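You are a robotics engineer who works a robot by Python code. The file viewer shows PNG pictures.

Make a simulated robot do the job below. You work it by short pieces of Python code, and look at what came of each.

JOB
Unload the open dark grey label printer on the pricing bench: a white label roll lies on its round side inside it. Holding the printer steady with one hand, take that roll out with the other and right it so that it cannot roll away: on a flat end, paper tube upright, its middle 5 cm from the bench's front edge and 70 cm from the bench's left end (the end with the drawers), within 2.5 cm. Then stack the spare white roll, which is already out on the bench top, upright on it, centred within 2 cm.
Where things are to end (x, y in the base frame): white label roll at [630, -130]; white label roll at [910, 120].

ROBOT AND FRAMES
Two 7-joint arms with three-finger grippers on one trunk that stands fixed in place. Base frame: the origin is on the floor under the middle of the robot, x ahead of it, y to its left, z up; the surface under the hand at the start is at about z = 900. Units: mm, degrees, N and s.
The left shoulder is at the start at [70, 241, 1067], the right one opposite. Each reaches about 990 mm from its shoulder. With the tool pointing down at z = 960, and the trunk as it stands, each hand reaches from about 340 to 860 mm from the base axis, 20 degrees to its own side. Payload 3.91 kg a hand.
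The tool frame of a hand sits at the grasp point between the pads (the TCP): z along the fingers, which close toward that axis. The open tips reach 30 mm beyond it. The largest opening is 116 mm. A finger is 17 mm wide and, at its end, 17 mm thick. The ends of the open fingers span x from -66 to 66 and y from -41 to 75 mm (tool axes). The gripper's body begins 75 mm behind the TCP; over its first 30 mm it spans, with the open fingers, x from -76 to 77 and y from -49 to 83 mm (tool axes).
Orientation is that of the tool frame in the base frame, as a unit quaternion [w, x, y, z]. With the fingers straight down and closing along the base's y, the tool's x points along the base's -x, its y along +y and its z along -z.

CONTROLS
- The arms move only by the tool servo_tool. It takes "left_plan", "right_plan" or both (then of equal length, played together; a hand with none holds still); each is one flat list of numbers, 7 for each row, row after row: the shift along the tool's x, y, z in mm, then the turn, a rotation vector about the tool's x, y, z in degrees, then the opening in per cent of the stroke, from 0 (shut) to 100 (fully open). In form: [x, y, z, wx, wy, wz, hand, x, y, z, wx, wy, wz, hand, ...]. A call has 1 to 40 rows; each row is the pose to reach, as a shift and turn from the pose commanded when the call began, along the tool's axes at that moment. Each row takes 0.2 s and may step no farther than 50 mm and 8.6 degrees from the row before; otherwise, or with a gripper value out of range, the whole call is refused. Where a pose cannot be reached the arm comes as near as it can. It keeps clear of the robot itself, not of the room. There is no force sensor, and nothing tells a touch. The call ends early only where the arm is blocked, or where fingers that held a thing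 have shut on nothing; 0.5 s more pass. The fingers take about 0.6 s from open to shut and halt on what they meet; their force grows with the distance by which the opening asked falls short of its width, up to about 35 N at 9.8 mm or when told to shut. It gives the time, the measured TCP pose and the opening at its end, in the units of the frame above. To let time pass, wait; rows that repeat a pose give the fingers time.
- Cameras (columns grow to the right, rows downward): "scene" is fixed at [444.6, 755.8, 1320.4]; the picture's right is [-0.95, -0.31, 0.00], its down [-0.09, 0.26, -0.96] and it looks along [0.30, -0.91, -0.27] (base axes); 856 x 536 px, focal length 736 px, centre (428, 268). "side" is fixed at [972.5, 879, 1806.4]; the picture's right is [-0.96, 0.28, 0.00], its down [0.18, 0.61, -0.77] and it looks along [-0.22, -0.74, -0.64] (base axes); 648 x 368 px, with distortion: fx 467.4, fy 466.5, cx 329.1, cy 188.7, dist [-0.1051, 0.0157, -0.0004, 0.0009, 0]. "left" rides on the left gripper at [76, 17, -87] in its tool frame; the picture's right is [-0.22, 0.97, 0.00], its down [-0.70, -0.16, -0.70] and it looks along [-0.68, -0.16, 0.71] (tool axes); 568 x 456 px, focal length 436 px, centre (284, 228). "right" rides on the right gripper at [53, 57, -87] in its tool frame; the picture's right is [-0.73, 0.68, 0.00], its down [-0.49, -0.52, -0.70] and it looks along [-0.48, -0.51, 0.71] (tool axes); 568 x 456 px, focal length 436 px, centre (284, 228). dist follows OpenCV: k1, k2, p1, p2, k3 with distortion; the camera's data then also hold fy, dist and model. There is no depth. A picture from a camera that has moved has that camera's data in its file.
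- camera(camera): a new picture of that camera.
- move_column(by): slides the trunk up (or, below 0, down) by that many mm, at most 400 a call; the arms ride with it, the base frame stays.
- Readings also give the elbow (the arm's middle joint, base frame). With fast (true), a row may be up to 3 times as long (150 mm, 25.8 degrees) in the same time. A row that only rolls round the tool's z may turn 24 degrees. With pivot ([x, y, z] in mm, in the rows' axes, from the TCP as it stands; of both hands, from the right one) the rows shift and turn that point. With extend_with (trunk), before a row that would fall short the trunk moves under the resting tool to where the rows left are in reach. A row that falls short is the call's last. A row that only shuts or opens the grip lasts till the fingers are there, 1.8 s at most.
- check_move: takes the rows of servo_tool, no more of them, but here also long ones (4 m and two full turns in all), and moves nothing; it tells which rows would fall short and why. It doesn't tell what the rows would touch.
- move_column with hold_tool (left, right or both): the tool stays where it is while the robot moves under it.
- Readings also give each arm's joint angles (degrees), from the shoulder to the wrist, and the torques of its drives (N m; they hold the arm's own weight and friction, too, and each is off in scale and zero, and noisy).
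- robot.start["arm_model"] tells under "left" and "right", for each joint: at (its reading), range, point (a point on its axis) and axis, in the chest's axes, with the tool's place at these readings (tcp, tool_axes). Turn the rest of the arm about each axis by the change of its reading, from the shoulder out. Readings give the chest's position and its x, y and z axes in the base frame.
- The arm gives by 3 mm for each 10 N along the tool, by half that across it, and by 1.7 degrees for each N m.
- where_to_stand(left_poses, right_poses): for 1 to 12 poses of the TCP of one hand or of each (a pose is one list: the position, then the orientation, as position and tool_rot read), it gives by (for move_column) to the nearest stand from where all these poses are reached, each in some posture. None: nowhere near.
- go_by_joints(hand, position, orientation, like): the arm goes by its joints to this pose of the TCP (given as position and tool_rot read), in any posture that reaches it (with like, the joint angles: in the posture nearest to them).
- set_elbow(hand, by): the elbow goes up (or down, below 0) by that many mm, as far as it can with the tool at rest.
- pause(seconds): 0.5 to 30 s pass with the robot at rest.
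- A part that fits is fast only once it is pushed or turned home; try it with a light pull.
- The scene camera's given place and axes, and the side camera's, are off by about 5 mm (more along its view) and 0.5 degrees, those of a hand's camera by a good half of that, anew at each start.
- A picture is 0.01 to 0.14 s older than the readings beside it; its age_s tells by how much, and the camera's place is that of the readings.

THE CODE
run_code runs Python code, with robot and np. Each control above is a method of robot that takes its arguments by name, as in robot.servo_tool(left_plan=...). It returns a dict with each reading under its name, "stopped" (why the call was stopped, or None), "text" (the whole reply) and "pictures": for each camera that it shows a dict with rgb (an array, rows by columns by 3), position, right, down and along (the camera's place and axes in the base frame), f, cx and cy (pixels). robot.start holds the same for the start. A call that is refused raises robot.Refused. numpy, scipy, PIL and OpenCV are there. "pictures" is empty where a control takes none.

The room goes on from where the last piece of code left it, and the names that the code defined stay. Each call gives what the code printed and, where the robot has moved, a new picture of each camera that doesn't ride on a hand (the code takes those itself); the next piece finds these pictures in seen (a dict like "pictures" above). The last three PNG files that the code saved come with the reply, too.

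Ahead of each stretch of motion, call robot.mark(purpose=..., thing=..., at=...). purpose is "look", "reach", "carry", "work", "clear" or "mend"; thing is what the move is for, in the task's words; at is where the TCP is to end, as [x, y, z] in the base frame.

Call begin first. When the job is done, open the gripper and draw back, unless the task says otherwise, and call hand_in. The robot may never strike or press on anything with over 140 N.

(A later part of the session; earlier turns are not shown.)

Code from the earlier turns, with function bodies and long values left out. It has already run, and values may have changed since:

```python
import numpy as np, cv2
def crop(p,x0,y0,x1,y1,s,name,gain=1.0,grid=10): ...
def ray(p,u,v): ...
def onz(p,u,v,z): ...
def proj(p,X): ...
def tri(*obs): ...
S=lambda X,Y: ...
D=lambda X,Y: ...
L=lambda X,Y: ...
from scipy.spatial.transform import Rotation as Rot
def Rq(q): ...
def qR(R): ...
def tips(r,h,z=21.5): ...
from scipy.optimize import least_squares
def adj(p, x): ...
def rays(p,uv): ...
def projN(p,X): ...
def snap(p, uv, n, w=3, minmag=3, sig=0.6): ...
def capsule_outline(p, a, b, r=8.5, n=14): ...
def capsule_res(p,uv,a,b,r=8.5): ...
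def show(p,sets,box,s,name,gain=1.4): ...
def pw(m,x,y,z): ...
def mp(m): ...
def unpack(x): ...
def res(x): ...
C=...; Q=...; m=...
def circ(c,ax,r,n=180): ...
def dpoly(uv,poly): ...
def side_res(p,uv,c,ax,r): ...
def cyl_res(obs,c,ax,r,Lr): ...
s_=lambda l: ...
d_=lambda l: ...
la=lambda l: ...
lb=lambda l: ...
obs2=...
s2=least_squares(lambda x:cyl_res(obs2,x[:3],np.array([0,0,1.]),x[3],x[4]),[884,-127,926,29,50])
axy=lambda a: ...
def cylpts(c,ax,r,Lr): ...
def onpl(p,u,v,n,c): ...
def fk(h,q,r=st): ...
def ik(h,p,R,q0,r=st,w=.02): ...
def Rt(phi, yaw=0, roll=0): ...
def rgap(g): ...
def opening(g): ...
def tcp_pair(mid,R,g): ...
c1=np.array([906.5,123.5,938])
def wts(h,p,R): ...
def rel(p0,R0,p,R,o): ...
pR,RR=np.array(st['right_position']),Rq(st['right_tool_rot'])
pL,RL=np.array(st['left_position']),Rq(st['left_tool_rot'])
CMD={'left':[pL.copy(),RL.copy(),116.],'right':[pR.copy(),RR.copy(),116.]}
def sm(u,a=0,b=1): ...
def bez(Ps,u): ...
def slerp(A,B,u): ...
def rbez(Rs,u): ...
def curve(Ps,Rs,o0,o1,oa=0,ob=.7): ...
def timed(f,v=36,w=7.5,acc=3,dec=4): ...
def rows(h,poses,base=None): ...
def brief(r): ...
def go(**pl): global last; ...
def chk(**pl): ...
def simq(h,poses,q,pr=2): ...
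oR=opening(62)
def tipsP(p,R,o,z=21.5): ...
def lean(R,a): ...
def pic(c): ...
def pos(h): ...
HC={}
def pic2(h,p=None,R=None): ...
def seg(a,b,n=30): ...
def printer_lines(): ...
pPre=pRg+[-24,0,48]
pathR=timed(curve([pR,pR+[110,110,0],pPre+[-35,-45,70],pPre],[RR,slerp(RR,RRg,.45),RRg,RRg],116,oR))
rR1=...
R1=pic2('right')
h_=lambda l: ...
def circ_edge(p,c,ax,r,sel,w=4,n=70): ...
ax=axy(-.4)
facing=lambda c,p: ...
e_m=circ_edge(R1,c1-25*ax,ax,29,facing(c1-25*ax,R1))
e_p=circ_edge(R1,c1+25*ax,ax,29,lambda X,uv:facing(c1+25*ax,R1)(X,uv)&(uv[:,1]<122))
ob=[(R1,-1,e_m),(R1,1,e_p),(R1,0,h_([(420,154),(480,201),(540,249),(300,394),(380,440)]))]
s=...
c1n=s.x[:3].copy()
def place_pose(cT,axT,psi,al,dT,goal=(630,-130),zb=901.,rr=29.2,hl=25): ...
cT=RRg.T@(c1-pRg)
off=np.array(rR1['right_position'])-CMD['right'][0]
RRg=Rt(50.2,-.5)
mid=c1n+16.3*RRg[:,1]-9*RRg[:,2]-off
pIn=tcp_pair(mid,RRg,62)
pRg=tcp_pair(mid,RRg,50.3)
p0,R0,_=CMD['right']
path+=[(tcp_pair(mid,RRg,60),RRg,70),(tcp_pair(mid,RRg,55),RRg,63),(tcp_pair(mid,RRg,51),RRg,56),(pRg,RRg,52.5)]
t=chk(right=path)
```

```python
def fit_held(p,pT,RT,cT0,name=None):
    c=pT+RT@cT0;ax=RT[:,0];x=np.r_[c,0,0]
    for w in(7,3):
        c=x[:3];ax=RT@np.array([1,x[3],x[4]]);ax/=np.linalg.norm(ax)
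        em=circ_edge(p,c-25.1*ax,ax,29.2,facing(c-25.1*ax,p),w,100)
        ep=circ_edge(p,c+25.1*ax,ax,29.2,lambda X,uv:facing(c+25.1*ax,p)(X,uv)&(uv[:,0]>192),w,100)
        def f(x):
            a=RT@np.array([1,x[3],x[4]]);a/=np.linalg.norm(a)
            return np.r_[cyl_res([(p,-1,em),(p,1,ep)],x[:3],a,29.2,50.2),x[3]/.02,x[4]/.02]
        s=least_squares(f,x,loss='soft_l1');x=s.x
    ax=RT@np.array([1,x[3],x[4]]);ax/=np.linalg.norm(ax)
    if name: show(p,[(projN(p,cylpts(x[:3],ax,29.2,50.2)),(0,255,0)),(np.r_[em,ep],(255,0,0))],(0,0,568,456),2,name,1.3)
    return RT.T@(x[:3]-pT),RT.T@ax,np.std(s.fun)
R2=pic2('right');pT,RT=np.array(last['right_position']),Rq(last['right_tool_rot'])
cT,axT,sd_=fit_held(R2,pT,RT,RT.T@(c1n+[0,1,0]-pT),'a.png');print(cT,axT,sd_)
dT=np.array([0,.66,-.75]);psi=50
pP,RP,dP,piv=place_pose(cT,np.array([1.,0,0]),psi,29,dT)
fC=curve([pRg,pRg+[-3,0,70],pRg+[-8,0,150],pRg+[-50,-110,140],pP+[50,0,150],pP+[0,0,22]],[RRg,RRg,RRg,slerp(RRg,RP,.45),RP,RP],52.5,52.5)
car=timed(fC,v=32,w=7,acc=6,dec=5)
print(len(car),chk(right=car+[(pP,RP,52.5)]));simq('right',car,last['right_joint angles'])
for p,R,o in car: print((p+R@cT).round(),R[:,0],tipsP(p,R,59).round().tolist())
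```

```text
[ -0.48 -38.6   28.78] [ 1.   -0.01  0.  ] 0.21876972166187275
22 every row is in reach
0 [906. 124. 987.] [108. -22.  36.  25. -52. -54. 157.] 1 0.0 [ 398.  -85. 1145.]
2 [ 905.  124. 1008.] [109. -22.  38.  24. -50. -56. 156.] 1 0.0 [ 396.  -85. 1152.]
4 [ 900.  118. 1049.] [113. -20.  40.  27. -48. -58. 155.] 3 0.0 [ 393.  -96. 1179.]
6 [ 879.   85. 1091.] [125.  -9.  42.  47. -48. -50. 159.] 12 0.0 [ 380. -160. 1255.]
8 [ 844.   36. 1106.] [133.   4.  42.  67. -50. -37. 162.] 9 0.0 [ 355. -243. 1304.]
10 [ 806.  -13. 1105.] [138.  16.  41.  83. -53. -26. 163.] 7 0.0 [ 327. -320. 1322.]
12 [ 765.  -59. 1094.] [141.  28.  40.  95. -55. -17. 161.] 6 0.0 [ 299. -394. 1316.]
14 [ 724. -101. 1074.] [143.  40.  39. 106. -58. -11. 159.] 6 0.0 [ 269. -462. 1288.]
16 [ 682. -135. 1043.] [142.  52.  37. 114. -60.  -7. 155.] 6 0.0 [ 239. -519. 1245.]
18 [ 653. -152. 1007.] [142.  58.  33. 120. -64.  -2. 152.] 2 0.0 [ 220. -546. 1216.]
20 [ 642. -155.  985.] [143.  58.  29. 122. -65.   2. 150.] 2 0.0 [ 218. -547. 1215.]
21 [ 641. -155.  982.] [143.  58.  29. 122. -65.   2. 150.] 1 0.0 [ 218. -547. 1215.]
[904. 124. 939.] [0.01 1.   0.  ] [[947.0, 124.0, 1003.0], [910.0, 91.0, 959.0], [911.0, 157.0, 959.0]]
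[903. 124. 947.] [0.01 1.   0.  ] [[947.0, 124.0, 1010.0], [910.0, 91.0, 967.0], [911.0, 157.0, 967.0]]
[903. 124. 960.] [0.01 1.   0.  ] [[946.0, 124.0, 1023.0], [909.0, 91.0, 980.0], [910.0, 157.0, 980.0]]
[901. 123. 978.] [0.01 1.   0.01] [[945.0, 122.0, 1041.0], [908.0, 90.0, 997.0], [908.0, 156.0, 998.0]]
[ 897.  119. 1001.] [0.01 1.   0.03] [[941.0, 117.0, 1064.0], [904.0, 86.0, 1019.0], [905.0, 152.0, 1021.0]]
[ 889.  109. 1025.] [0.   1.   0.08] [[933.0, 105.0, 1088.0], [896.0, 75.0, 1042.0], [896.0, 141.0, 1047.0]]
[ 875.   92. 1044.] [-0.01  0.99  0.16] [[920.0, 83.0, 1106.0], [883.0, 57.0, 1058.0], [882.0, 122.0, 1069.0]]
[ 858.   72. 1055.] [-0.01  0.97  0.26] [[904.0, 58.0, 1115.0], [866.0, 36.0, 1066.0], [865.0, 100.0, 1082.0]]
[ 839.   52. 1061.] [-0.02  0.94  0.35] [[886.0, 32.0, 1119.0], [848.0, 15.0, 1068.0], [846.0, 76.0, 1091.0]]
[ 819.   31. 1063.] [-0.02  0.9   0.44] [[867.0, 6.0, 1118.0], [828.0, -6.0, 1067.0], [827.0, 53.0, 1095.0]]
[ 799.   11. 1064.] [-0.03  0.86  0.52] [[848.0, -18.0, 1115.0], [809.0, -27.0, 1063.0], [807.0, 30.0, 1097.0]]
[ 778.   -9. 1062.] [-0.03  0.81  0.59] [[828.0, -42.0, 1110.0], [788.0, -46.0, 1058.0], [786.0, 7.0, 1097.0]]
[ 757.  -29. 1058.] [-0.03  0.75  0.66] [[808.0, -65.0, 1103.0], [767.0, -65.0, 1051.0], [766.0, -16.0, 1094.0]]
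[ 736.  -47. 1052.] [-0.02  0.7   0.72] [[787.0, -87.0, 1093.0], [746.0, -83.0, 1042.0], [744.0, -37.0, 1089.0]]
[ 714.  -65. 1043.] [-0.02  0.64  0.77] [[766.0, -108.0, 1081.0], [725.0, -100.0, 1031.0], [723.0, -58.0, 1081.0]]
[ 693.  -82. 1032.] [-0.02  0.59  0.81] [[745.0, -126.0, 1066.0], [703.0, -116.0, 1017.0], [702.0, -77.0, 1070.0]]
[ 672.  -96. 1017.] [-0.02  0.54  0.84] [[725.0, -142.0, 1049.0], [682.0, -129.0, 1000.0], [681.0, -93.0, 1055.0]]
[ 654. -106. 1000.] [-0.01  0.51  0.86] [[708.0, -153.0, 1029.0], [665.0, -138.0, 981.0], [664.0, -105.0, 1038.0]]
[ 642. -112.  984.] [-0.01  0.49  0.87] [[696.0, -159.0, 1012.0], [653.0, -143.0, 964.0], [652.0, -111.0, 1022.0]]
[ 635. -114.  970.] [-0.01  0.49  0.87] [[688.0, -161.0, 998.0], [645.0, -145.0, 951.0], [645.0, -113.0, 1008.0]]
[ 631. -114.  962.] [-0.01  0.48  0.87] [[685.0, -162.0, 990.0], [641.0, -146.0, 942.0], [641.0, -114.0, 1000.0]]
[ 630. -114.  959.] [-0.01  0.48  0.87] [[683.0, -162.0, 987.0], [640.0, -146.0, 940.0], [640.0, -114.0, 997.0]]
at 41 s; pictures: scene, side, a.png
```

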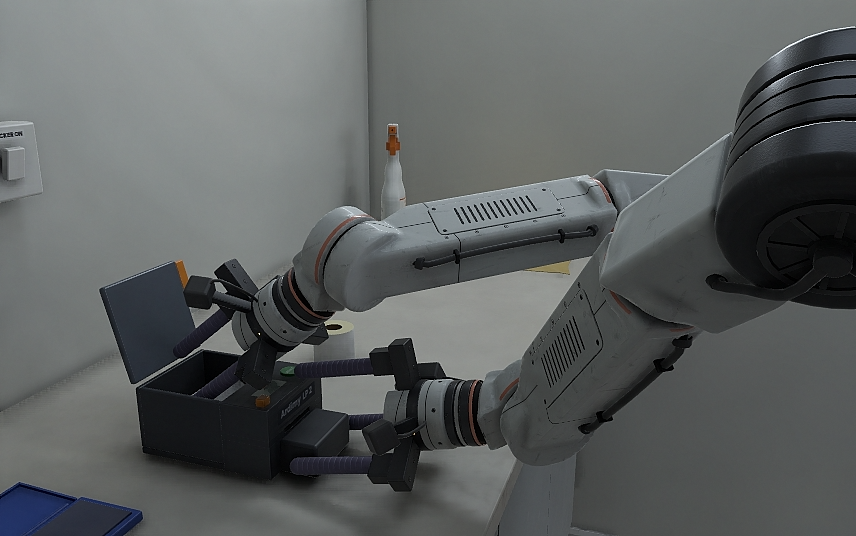

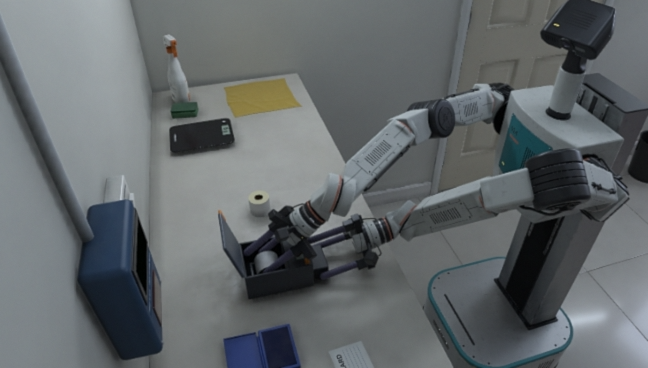

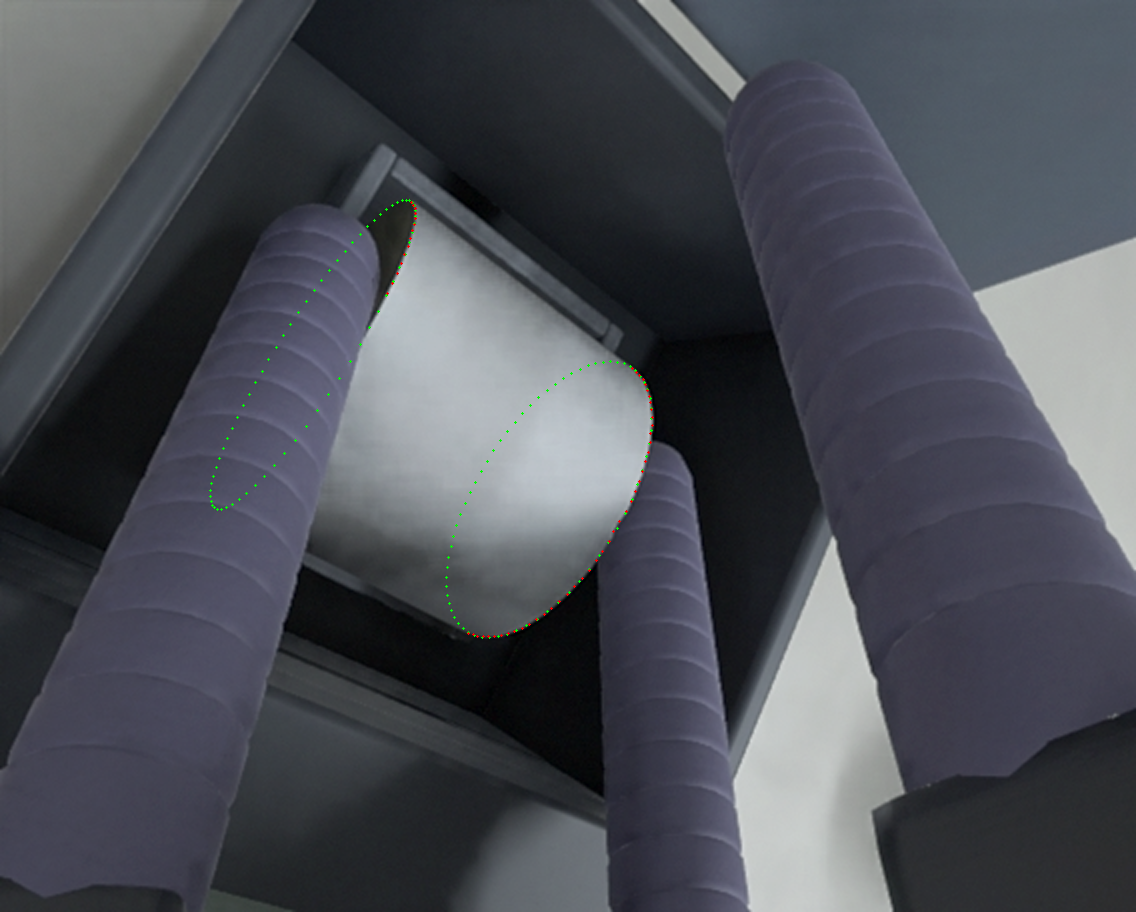

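```python
robot.mark(purpose='carry',thing='white label roll from the printer',at=pP.round().tolist())
go(right=car)
R3=pic2('right');rR3=last
pT,RT=np.array(last['right_position']),Rq(last['right_tool_rot'])
show(R3,[(projN(R3,cylpts(pT+RT@cT,RT[:,0],29.2,50.2)),(0,255,0)),(projN(R3,seg([579.5,-400,901],[579.5,200,901],80)),(255,0,0))],(0,0,568,456),2,'a.png',1.3)
```

```text
t 47.1 stopped None chest [3.5, -0.8, 1066.7]
left [763.4, 124.1, 952.4] err [-2.12 -0.41  2.61] rot err [-0.01  0.29  0.29] open 94.0 
  q [128.8, 20.1, 32.6, 110.2, -145.2, -69.0, 65.1] tq [31.54, -1.37, 9.45, -3.67, -1.4, -1.48, 0.22] elbow [363.7, 352.4, 1268.5]
right [638.7, -155.0, 984.4] err [-1.86 -0.06  2.12] rot err [ 0.04  0.14 -0.2 ] open 58.9 
  q [142.2, 58.5, 29.4, 122.4, -46.2, 2.3, 130.4] tq [20.13, -9.43, 10.32, -2.36, -0.23, 1.17, 0.03] elbow [219.6, -549.1, 1213.8]
at 47 s; pictures: scene, side, a.png
```

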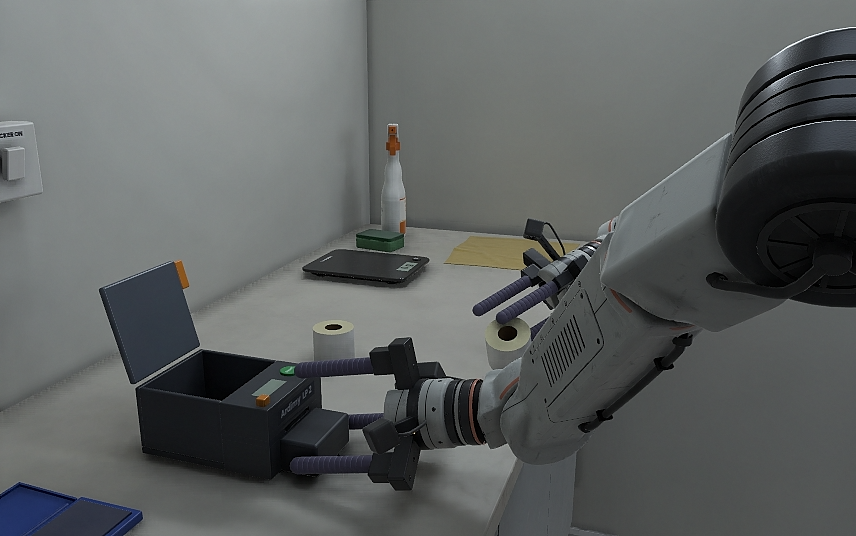

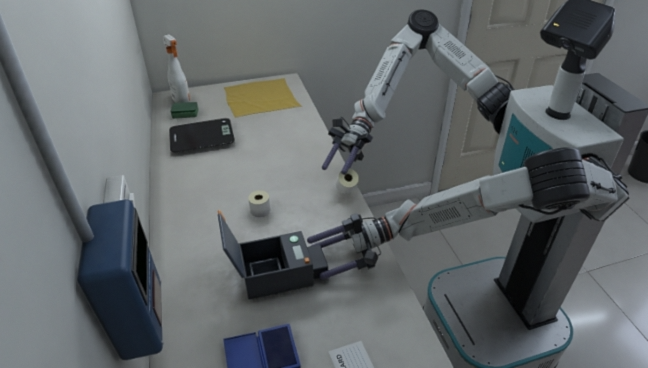

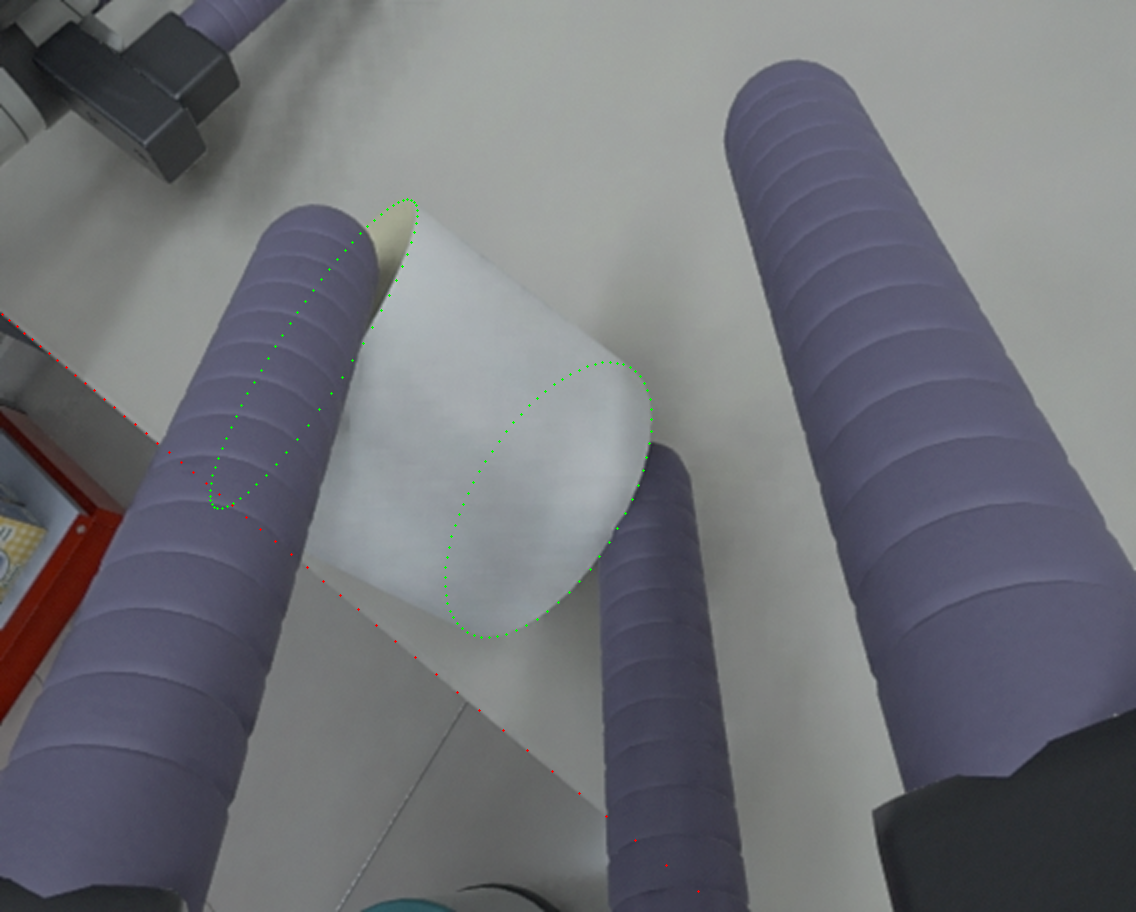

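```python
L4=pic2('left');zz=np.array([0,0,1.]);c2=s2.x[:3].copy()
for it in range(2):
    ob=[]
    for p,w in[(L4,4),(R1,5)]:
        hl=25
        eb=circ_edge(p,c2-hl*zz,zz,29.1,facing(c2-hl*zz,p),w)
        et=circ_edge(p,c2+hl*zz,zz,29.1,(lambda X,uv:facing(c2+hl*zz,p)(X,uv)&(uv[:,0]<497)),2.5 if p is L4 else w)
        ob+=[(p,-1,eb),(p,1,et)]
    ob=[o for o in ob if len(o[2])]
    s=least_squares(lambda x:cyl_res(ob+obs2,x[:3],zz,x[3],x[4]),[*c2,29,50],loss='soft_l1');c2=s.x[:3];print(s.x,'bottom',s.x[2]-s.x[4]/2,np.std(s.fun),[len(o[2]) for o in ob])
s=least_squares(lambda x:cyl_res(ob,x[:3],zz,x[3],x[4]),[*c2,29,50],loss='soft_l1');print('hand cams only',s.x,s.x[2]-s.x[4]/2)
show(L4,[(projN(L4,cylpts(c2,zz,29.1,50)),(0,255,0))],(290,270,400,380),7,'a.png')
show(R1,[(projN(R1,cylpts(c2,zz,29.1,50)),(0,255,0))],(390,310,530,430),7,'b.png')
print('tray bottom',onpl(L4,374/2,572/2,[1,0,0],762.5))
for c in['scene','side']:
    q=adj(seen[c],C[c]);W=np.r_[cylpts(pT+RT@cT,RT[:,0],29.2,50.2),tipsP(pT,RT,58.9)]
    if c=='scene': show(q,[(projN(q,W),(0,255,0))],(460,280,560,380),8,'c.png')
```

```text
[ 883.03 -126.58  925.74   28.96   49.82] bottom 900.8358262347397 0.33402120152424947 [34, 25, 33, 33]
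[ 883.02 -126.64  925.75   29.     49.84] bottom 900.8358911344945 0.4230975179006245 [34, 25, 33, 32]
hand cams only [ 883.02 -126.74  925.75   29.06   49.85] 900.8212509327369
tray bottom [762.5   85.34 904.46]
at 49 s; pictures: a.png, b.png, c.png
```

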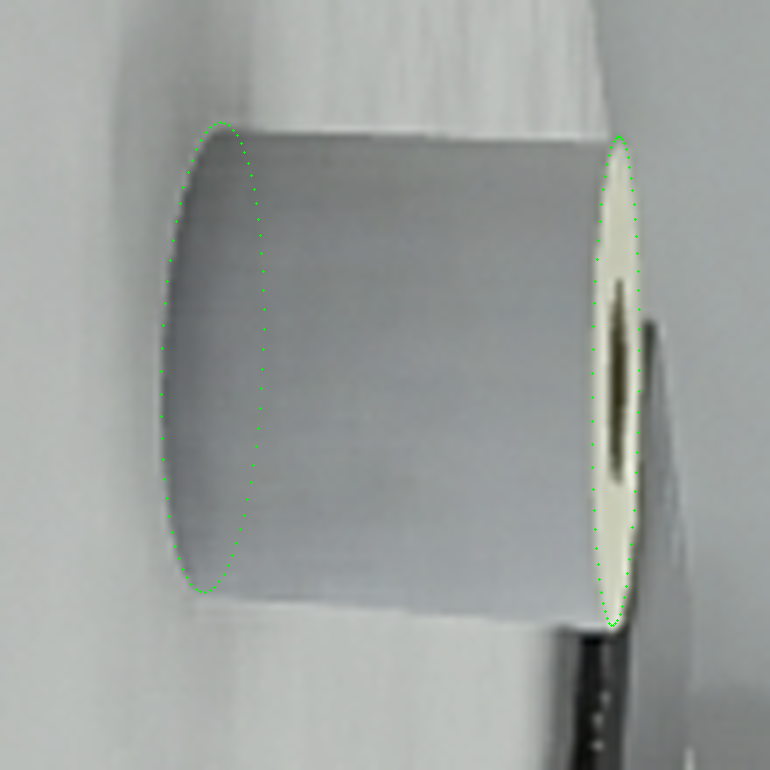

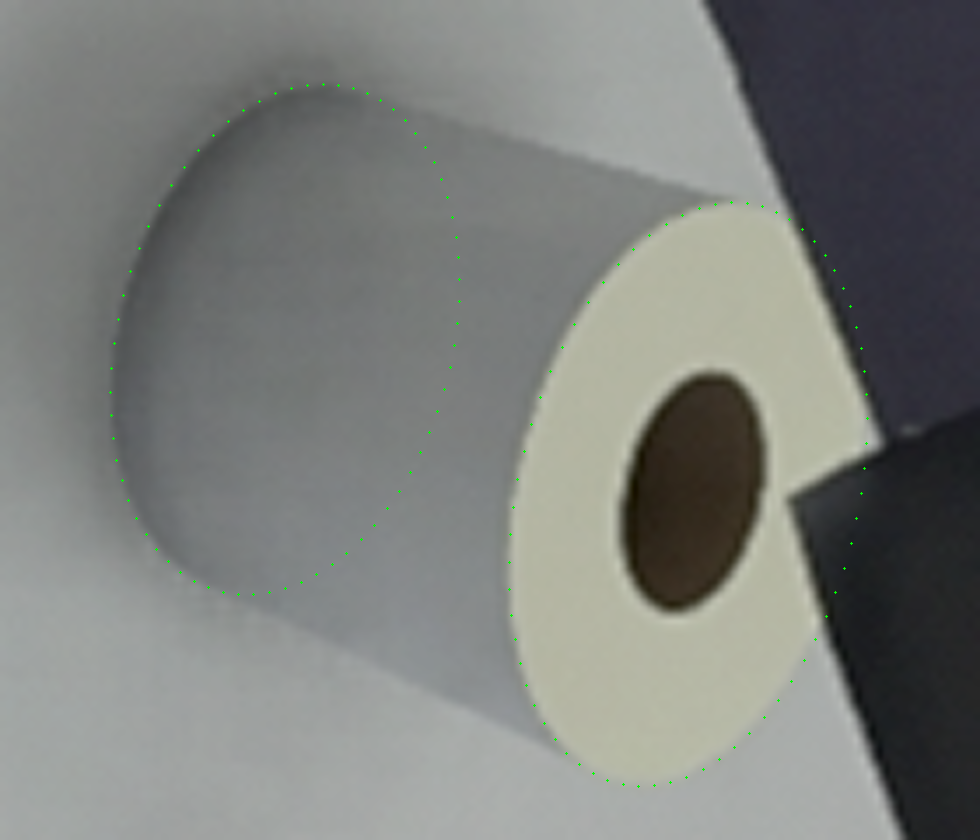

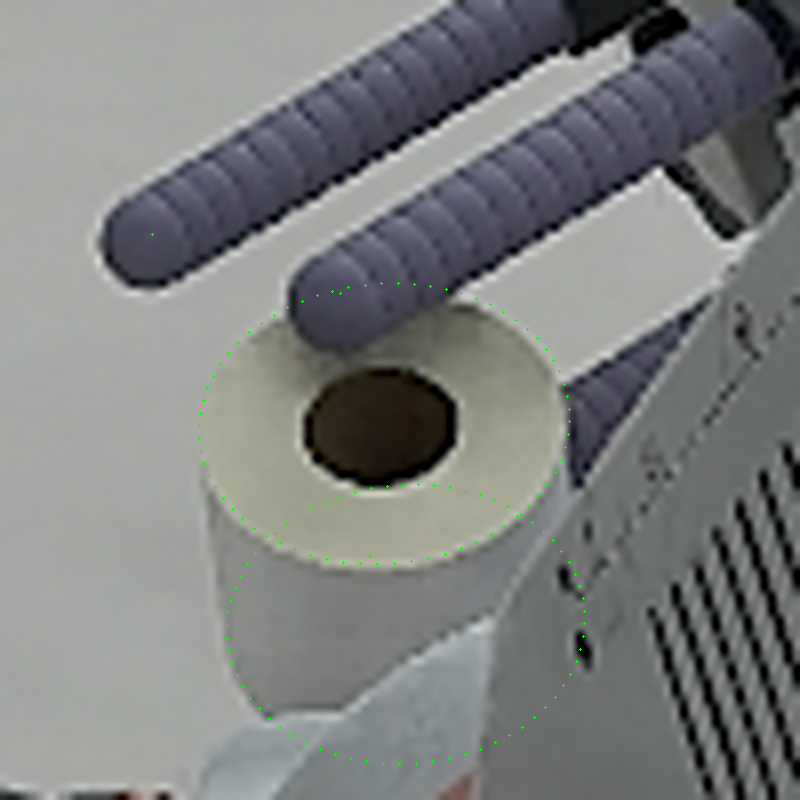

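```python
off=np.array([-1.5,0,1.7]);sh=np.array([2.5,2.5,0])
pA=pP+sh-off+[0,0,-.7];pv=piv+sh
oP=67.
tipT=tipsP(np.zeros(3),RP,oP)[1]
lat=np.cross(zz,dP)
t0=pA+off+tipT-pv;print('tip after opening',t0@dP,t0@lat,t0[2])
at=lambda d,l,h:(pv+dP*d+lat*l+zz*h-tipT-off,RP,oP)
l0=t0@lat
p0=CMD['right'][0]
down=[(p0+(pA-p0)*u,RP,52.5) for u in(.2,.55,.82,.96,1)]+[(pA,RP,oP)]
out=[at(46,l0*.8,13.5),at(50,l0*.5,15),at(54,l0*.2,16),at(57,0,15.5),at(59.5,0,13.5),at(61.5,0,11.8),at(63.5,0,11.2),at(65.5,0,11),at(68,0,11),at(73,0,11.5),at(80,0,14),at(84,0,17)]
t=chk(right=down+out);print(t)
if t.startswith('every'):
    go(right=down+out)
    R4=pic2('right');rR4=last
    show(R4,[(projN(R4,cylpts(np.array([630,-130,925.8]),zz,29.1,50)),(0,255,0)),(projN(R4,seg([579.5,-400,901],[579.5,200,901],80)),(255,0,0))],(0,0,568,456),2,'a.png',1.2)
```

```text
tip after opening 45.76798934548763 8.409736610474155 12.216102966932795
every row is in reach
t 55.7 stopped None chest [3.5, -1.1, 1066.7]
left [763.7, 123.7, 952.5] err [-1.82 -0.81  2.71] rot err [0.03 0.22 0.11] open 94.0 
  q [128.7, 20.1, 32.6, 110.2, -145.4, -68.9, 65.1] tq [32.08, -1.59, 8.88, -3.54, -0.69, -0.75, -0.1] elbow [363.7, 353.9, 1269.5]
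right [635.9, -191.4, 962.4] err [-1.15 -0.54 -0.26] rot err [-0.01  0.22 -0.19] open 67.1 
  q [137.6, 67.2, 32.8, 121.3, -47.0, -4.0, 126.8] tq [18.82, -9.97, 10.88, -1.27, -0.19, 0.9, 0.04] elbow [201.1, -575.2, 1167.8]
at 56 s; pictures: scene, side, a.png
```

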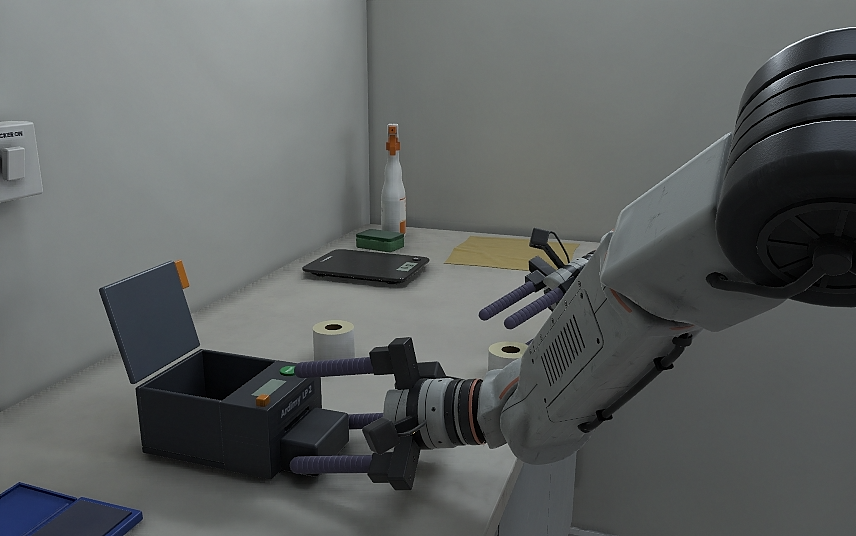

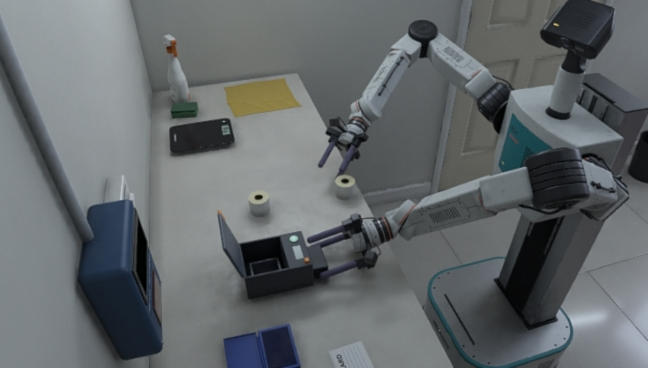

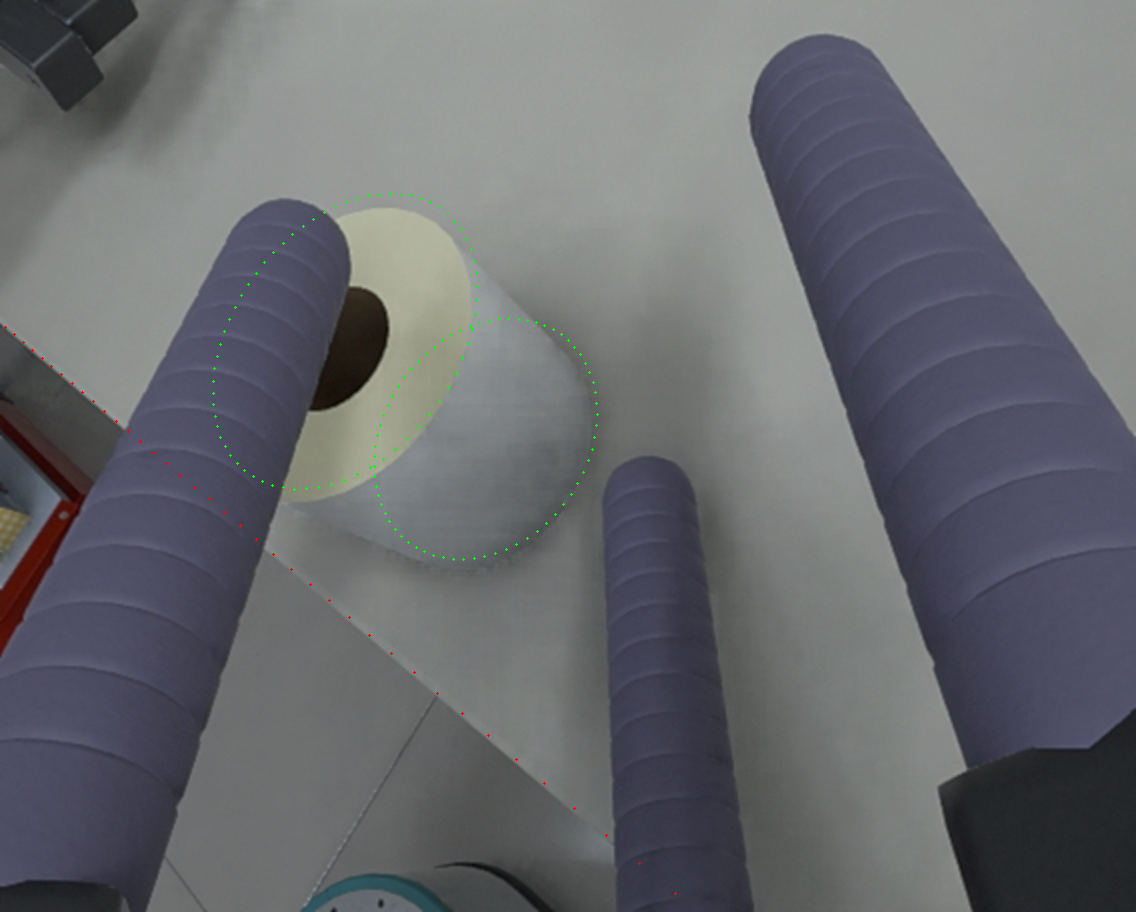

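```python
R4=pic2('right')
s=least_squares(lambda x:cyl_res([(R4,1,h_([(345,216),(390,208),(440,226),(466,265),(471,320),(455,382),(415,445),(360,487),(300,502)]))],np.r_[x,925.8],zz,29.1,50),[628,-131]);cP=np.r_[s.x,925.8];print('placed roll',cP,s.fun)
p0,R0,_=CMD['left'];pLe=np.array([690,270,1090.]);RLe=Rt(72,8)
path=[(p0,R0,110)]+timed(curve([p0,p0-R0[:,2]*55,p0+[-70,20,90],pLe],[R0,R0,RLe],110,116),v=34,acc=3,dec=4)
t=chk(left=path);print(t)
for ps in path[:6]: print(tipsP(*ps).round().tolist())
if t.startswith('every'):
    robot.mark(purpose='clear',thing='label printer',at=pLe.tolist())
    go(left=path)
def handpts(p,R,o):
    rr=o/2+8.5;L_=[]
    for a in np.radians([90,210,330]):
        u=np.array([np.cos(a),np.sin(a),0])
        L_+=[(*(u*rr+[0,0,z]),8.5) for z in np.linspace(21.5,-75,12)]+[(*(u*(rr+4)+[0,0,-87]),19)]+[(*(u*r+[0,0,-109]),17) for r in(35,55,74)]
    L_+=[(0,0,-105,30),(0,0,-140,40),(0,0,-180,42),(0,0,-225,60),(53,57,-92,26),(-42,25,-115,28)]
    A=np.array(L_);return p+A[:,:3]@R.T,A[:,3]
def clear_cyl(ps,c,top):
    X,r=handpts(*ps);dr=np.maximum(np.linalg.norm(X[:,:2]-c[:2],axis=1)-29.1,0);dz=np.maximum(X[:,2]-top,0);return (np.hypot(dr,dz)-r).min()
RS=Rt(38,10);oS=opening(82)
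pS=tcp_pair(np.r_[c2[:2],935]+RS[:,2]*12,RS,57.5)-[-1.2,0,1.2]
p0,R0,o0=CMD['right']
fS=curve([p0,p0+[10,-25,70],p0+[90,0,130],pS-RS[:,2]*85,pS],[R0,R0,RS,RS,RS],o0,oS,.1,.7)
pathS=timed(fS,v=32,w=8,acc=3,dec=5)
print(len(pathS),chk(right=pathS));simq('right',pathS,last['right_joint angles'])
print([(round(clear_cyl(ps,cP,951)),round(clear_cyl(ps,c2,951))) for ps in pathS])
```

```text
placed roll [ 627.28 -130.94  925.8 ] [-0.82 -0.47 -0.19 -0.15 -0.36  0.16  0.77  0.   -1.64]
every row is in reach
[[800.0, 124.0, 1007.0], [780.0, 69.0, 914.0], [780.0, 179.0, 914.0]]
[[795.0, 124.0, 1009.0], [774.0, 70.0, 916.0], [775.0, 180.0, 916.0]]
[[780.0, 126.0, 1015.0], [760.0, 71.0, 922.0], [761.0, 181.0, 922.0]]
[[762.0, 132.0, 1033.0], [742.0, 76.0, 939.0], [741.0, 188.0, 939.0]]
[[748.0, 147.0, 1058.0], [727.0, 89.0, 962.0], [724.0, 203.0, 962.0]]
[[740.0, 167.0, 1082.0], [719.0, 108.0, 985.0], [713.0, 223.0, 985.0]]
t 61.2 stopped None chest [3.1, 0.8, 1067.3]
left [688.3, 269.8, 1091.6] err [-1.7 -0.2  1.6] rot err [-0.29  0.04  0.12] open 114.2 
  q [161.2, 36.2, 20.5, 124.1, -128.3, -54.0, 40.8] tq [21.5, -10.18, 9.29, -4.76, -0.9, -0.93, 0.22] elbow [195.7, 450.2, 1347.6]
right [636.0, -189.1, 963.7] err [-1.05  1.76  1.04] rot err [-0.01  0.22 -0.19] open 67.1 
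  q [137.5, 67.2, 33.0, 121.2, -46.9, -4.0, 126.8] tq [19.74, -10.4, 10.54, -1.0, -0.26, 1.02, 0.08] elbow [197.5, -575.0, 1165.7]
16 every row is in reach
0 [ 638. -193.  968.] [138.  68.  33. 121. -47.  -6. 127.] 2 0.0 [ 193. -577. 1166.]
2 [ 654. -200. 1004.] [147.  62.  30. 118. -45. -13. 132.] 5 0.0 [ 196. -560. 1208.]
4 [ 687. -195. 1033.] [150.  50.  30. 110. -45. -22. 135.] 6 0.0 [ 221. -512. 1270.]
6 [ 730. -183. 1043.] [147.  37.  32. 100. -44. -31. 135.] 6 0.0 [ 258. -450. 1309.]
8 [ 786. -162. 1034.] [141.  25.  33.  88. -45. -38. 133.] 6 0.0 [ 308. -381. 1315.]
10 [ 839. -142. 1007.] [132.  17.  34.  75. -44. -41. 130.] 6 0.0 [ 354. -331. 1288.]
12 [ 877. -129.  976.] [124.  13.  36.  65. -44. -42. 128.] 4 0.0 [ 385. -304. 1252.]
14 [ 893. -125.  957.] [120.  11.  37.  60. -43. -43. 126.] 2 0.0 [ 399. -294. 1230.]
15 [ 895. -125.  955.] [120.  11.  37.  59. -43. -43. 126.] 1 0.0 [ 400. -293. 1228.]
[(16, 177), (22, 176), (34, 173), (50, 165), (66, 155), (82, 143), (91, 129), (103, 112), (116, 94), (125, 65), (127, 38), (130, 19), (133, 13), (136, 12), (138, 12), (139, 12)]
at 61 s; pictures: scene, side
```

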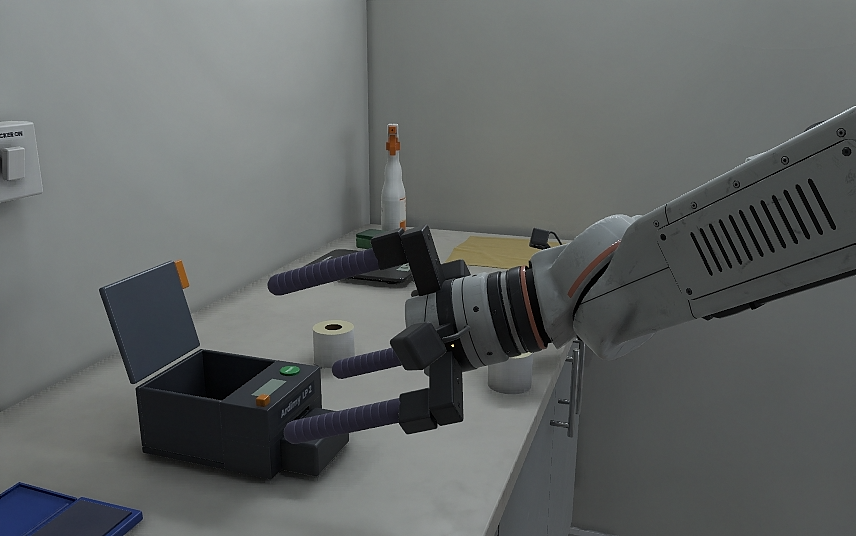

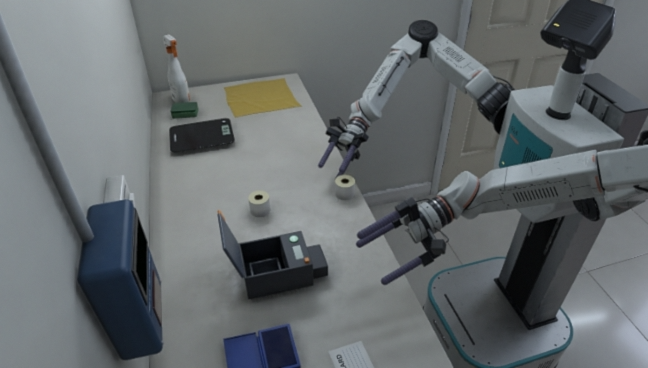

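```python
robot.mark(purpose='reach',thing='spare white roll',at=pS.round().tolist())
go(right=pathS+[(pS,RS,62.)])
R5=pic2('right');rR5=last
show(R5,[(projN(R5,cylpts(c2,zz,29.1,50)),(0,255,0))],(0,0,568,456),2,'a.png',1.2)
```

```text
t 66.0 stopped None chest [5.8, 1.4, 1067.3]
left [689.7, 271.0, 1090.7] err [-0.3  1.   0.7] rot err [-0.27  0.03  0.22] open 114.2 
  q [161.4, 36.3, 20.4, 124.3, -128.3, -54.2, 41.0] tq [22.28, -8.95, 8.82, -4.89, -0.99, -0.83, 0.17] elbow [196.3, 450.2, 1345.9]
right [892.4, -124.6, 954.8] err [-2.75  0.11  0.27] rot err [-0.15  0.04 -0.1 ] open 62.5 
  q [119.5, 12.3, 39.0, 60.1, -46.8, -43.4, 127.9] tq [35.32, 0.35, 5.89, -7.72, -0.48, 0.67, 0.03] elbow [400.7, -301.3, 1224.7]
at 66 s; pictures: scene, side, a.png
```

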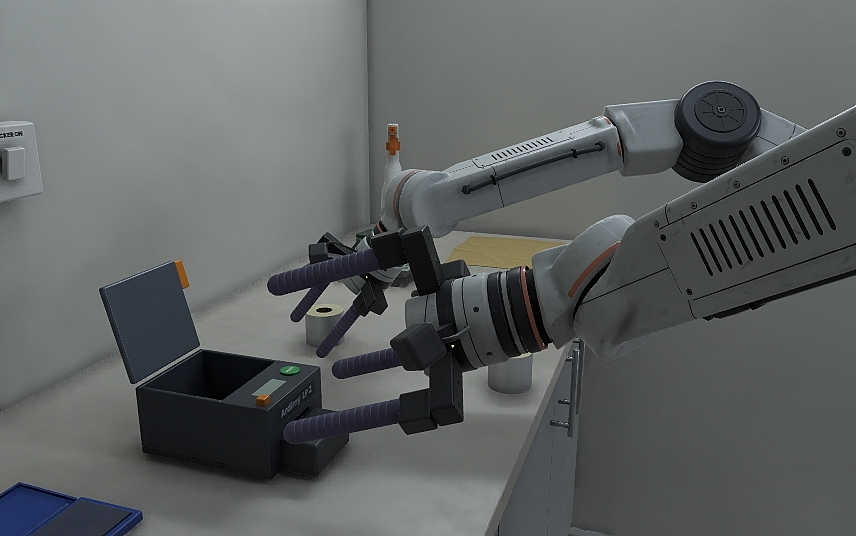

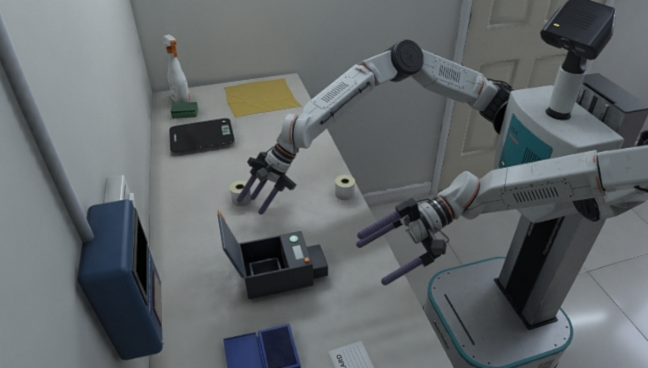

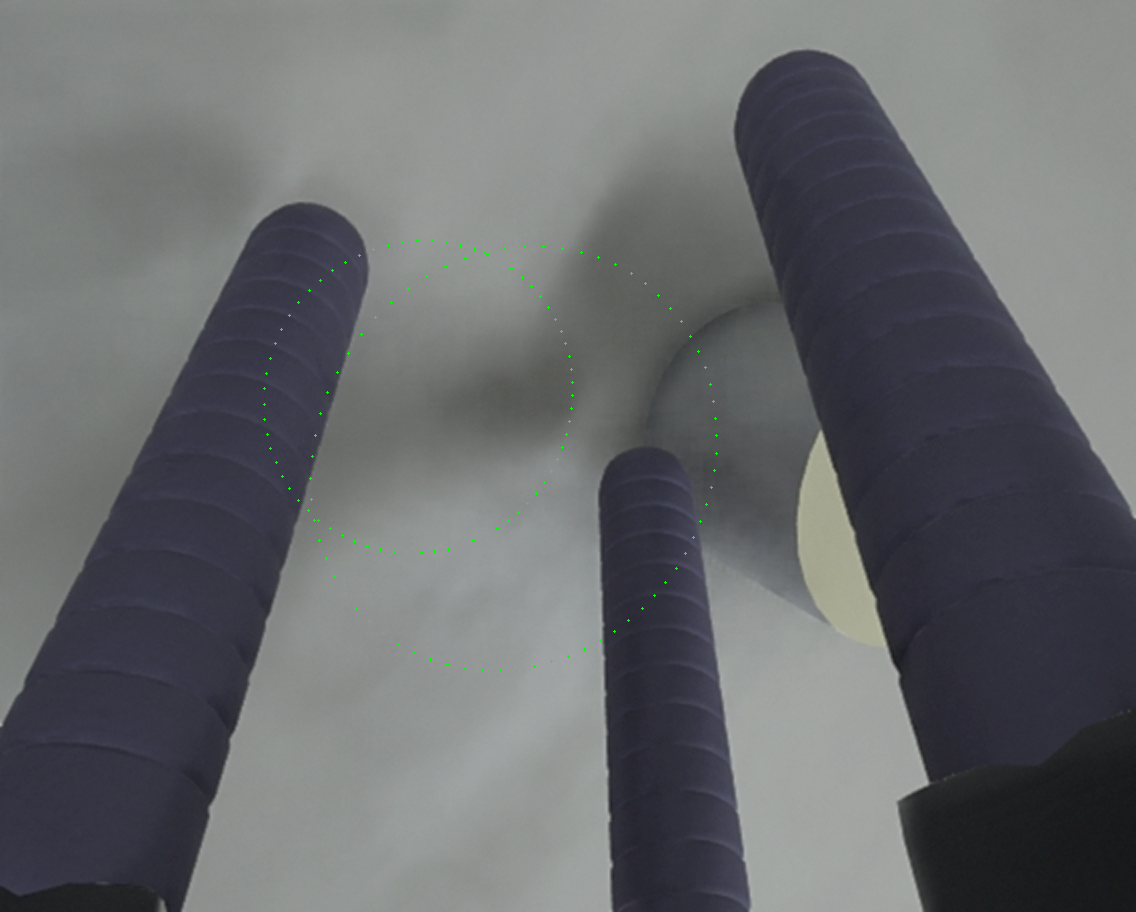

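```python
print(last['text'])
R5=pic2('right');sc=pic('scene');sd2=pic('side')
crop(sc,280,270,380,380,9,'a.png',1.3);crop(sd2,215,150,305,225,10,'b.png',1.3)
ob=[(R5,-1,h_([(775,300),(720,314),(675,355),(650,410)])),(R5,1,h_([(818,436),(800,490),(798,540),(812,595),(845,635),(880,647)]))]
s=least_squares(lambda x:cyl_res(ob,np.r_[x,925.8],zz,29.1,50),[935,-170]);c3=np.r_[s.x,925.8];print(c3,s.fun)
show(R5,[(projN(R5,cylpts(c3,zz,29.1,50)),(0,255,0))],(0,0,568,456),2,'c.png',1.2)
pT,RT=np.array(last['right_position']),Rq(last['right_tool_rot']);print(tipsP(pT,RT,62.5))
for ps in pathS: print(round(ps[2]),tipsP(*ps).round().tolist())
print(projN(sc,c3+[0,0,25]),projN(sd2,c3+[0,0,25]))
```

```text
time: 66.0
left_position: [689.7, 271.0, 1090.7]
left_tool_rot: [0.386, 0.529, 0.613, 0.443]
left_opening: 114.2
left_joint angles: [161.4, 36.3, 20.4, 124.3, -128.3, -54.2, 41.0]
left_joint torques: [22.28, -8.95, 8.82, -4.89, -0.99, -0.83, 0.17]
left_elbow: [196.3, 450.2, 1345.9]
right_position: [892.4, -124.6, 954.8]
right_tool_rot: [0.21, 0.608, 0.724, 0.248]
right_opening: 62.5
right_joint angles: [119.5, 12.3, 39.0, 60.1, -46.8, -43.4, 127.9]
right_joint torques: [35.32, 0.35, 5.89, -7.72, -0.48, 0.67, 0.03]
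right_elbow: [400.7, -301.3, 1224.7]
right joints allow a turn about the tool's z of: [90.0, -310.0]
trunk travel left (down, up): [-604.0, 236.0]
chest position: [5.8, 1.4, 1067.3]
chest axes: [[1.0, 0.0, -0.0044], [0.0, 1.0, -0.0006], [0.0044, 0.0006, 1.0]]
[ 927.89 -187.36  925.8 ] [-0.02 -0.58 -0.67 -0.93  0.37  1.02  0.39 -0.05 -0.06 -0.72]
[[ 936.3  -116.92  962.28]
 [ 895.91 -159.01  925.71]
 [ 884.07  -91.18  925.54]]
67 [[684.0, -202.0, 973.0], [636.0, -184.0, 921.0], [635.0, -149.0, 985.0]]
67 [[688.0, -205.0, 988.0], [640.0, -189.0, 936.0], [639.0, -152.0, 998.0]]
68 [[700.0, -207.0, 1011.0], [652.0, -197.0, 957.0], [650.0, -154.0, 1016.0]]
71 [[717.0, -205.0, 1030.0], [668.0, -204.0, 972.0], [664.0, -150.0, 1027.0]]
76 [[737.0, -200.0, 1044.0], [685.0, -208.0, 983.0], [679.0, -145.0, 1032.0]]
81 [[759.0, -193.0, 1054.0], [704.0, -211.0, 991.0], [697.0, -138.0, 1033.0]]
87 [[784.0, -183.0, 1059.0], [727.0, -212.0, 995.0], [717.0, -129.0, 1030.0]]
93 [[814.0, -170.0, 1059.0], [755.0, -211.0, 996.0], [743.0, -120.0, 1020.0]]
96 [[844.0, -156.0, 1053.0], [784.0, -206.0, 992.0], [770.0, -110.0, 1007.0]]
97 [[871.0, -144.0, 1041.0], [812.0, -199.0, 984.0], [796.0, -102.0, 991.0]]
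97 [[897.0, -133.0, 1025.0], [838.0, -191.0, 971.0], [822.0, -94.0, 974.0]]
97 [[918.0, -124.0, 1008.0], [860.0, -184.0, 955.0], [843.0, -87.0, 956.0]]
97 [[934.0, -119.0, 994.0], [876.0, -180.0, 941.0], [859.0, -82.0, 941.0]]
97 [[945.0, -116.0, 982.0], [887.0, -177.0, 930.0], [869.0, -79.0, 930.0]]
97 [[951.0, -115.0, 975.0], [893.0, -175.0, 922.0], [875.0, -78.0, 922.0]]
97 [[953.0, -115.0, 973.0], [895.0, -175.0, 920.0], [877.0, -78.0, 920.0]]
[[324.65 310.04]] [[239.89 186.56]]
at 66 s; pictures: a.png, b.png, c.png
```

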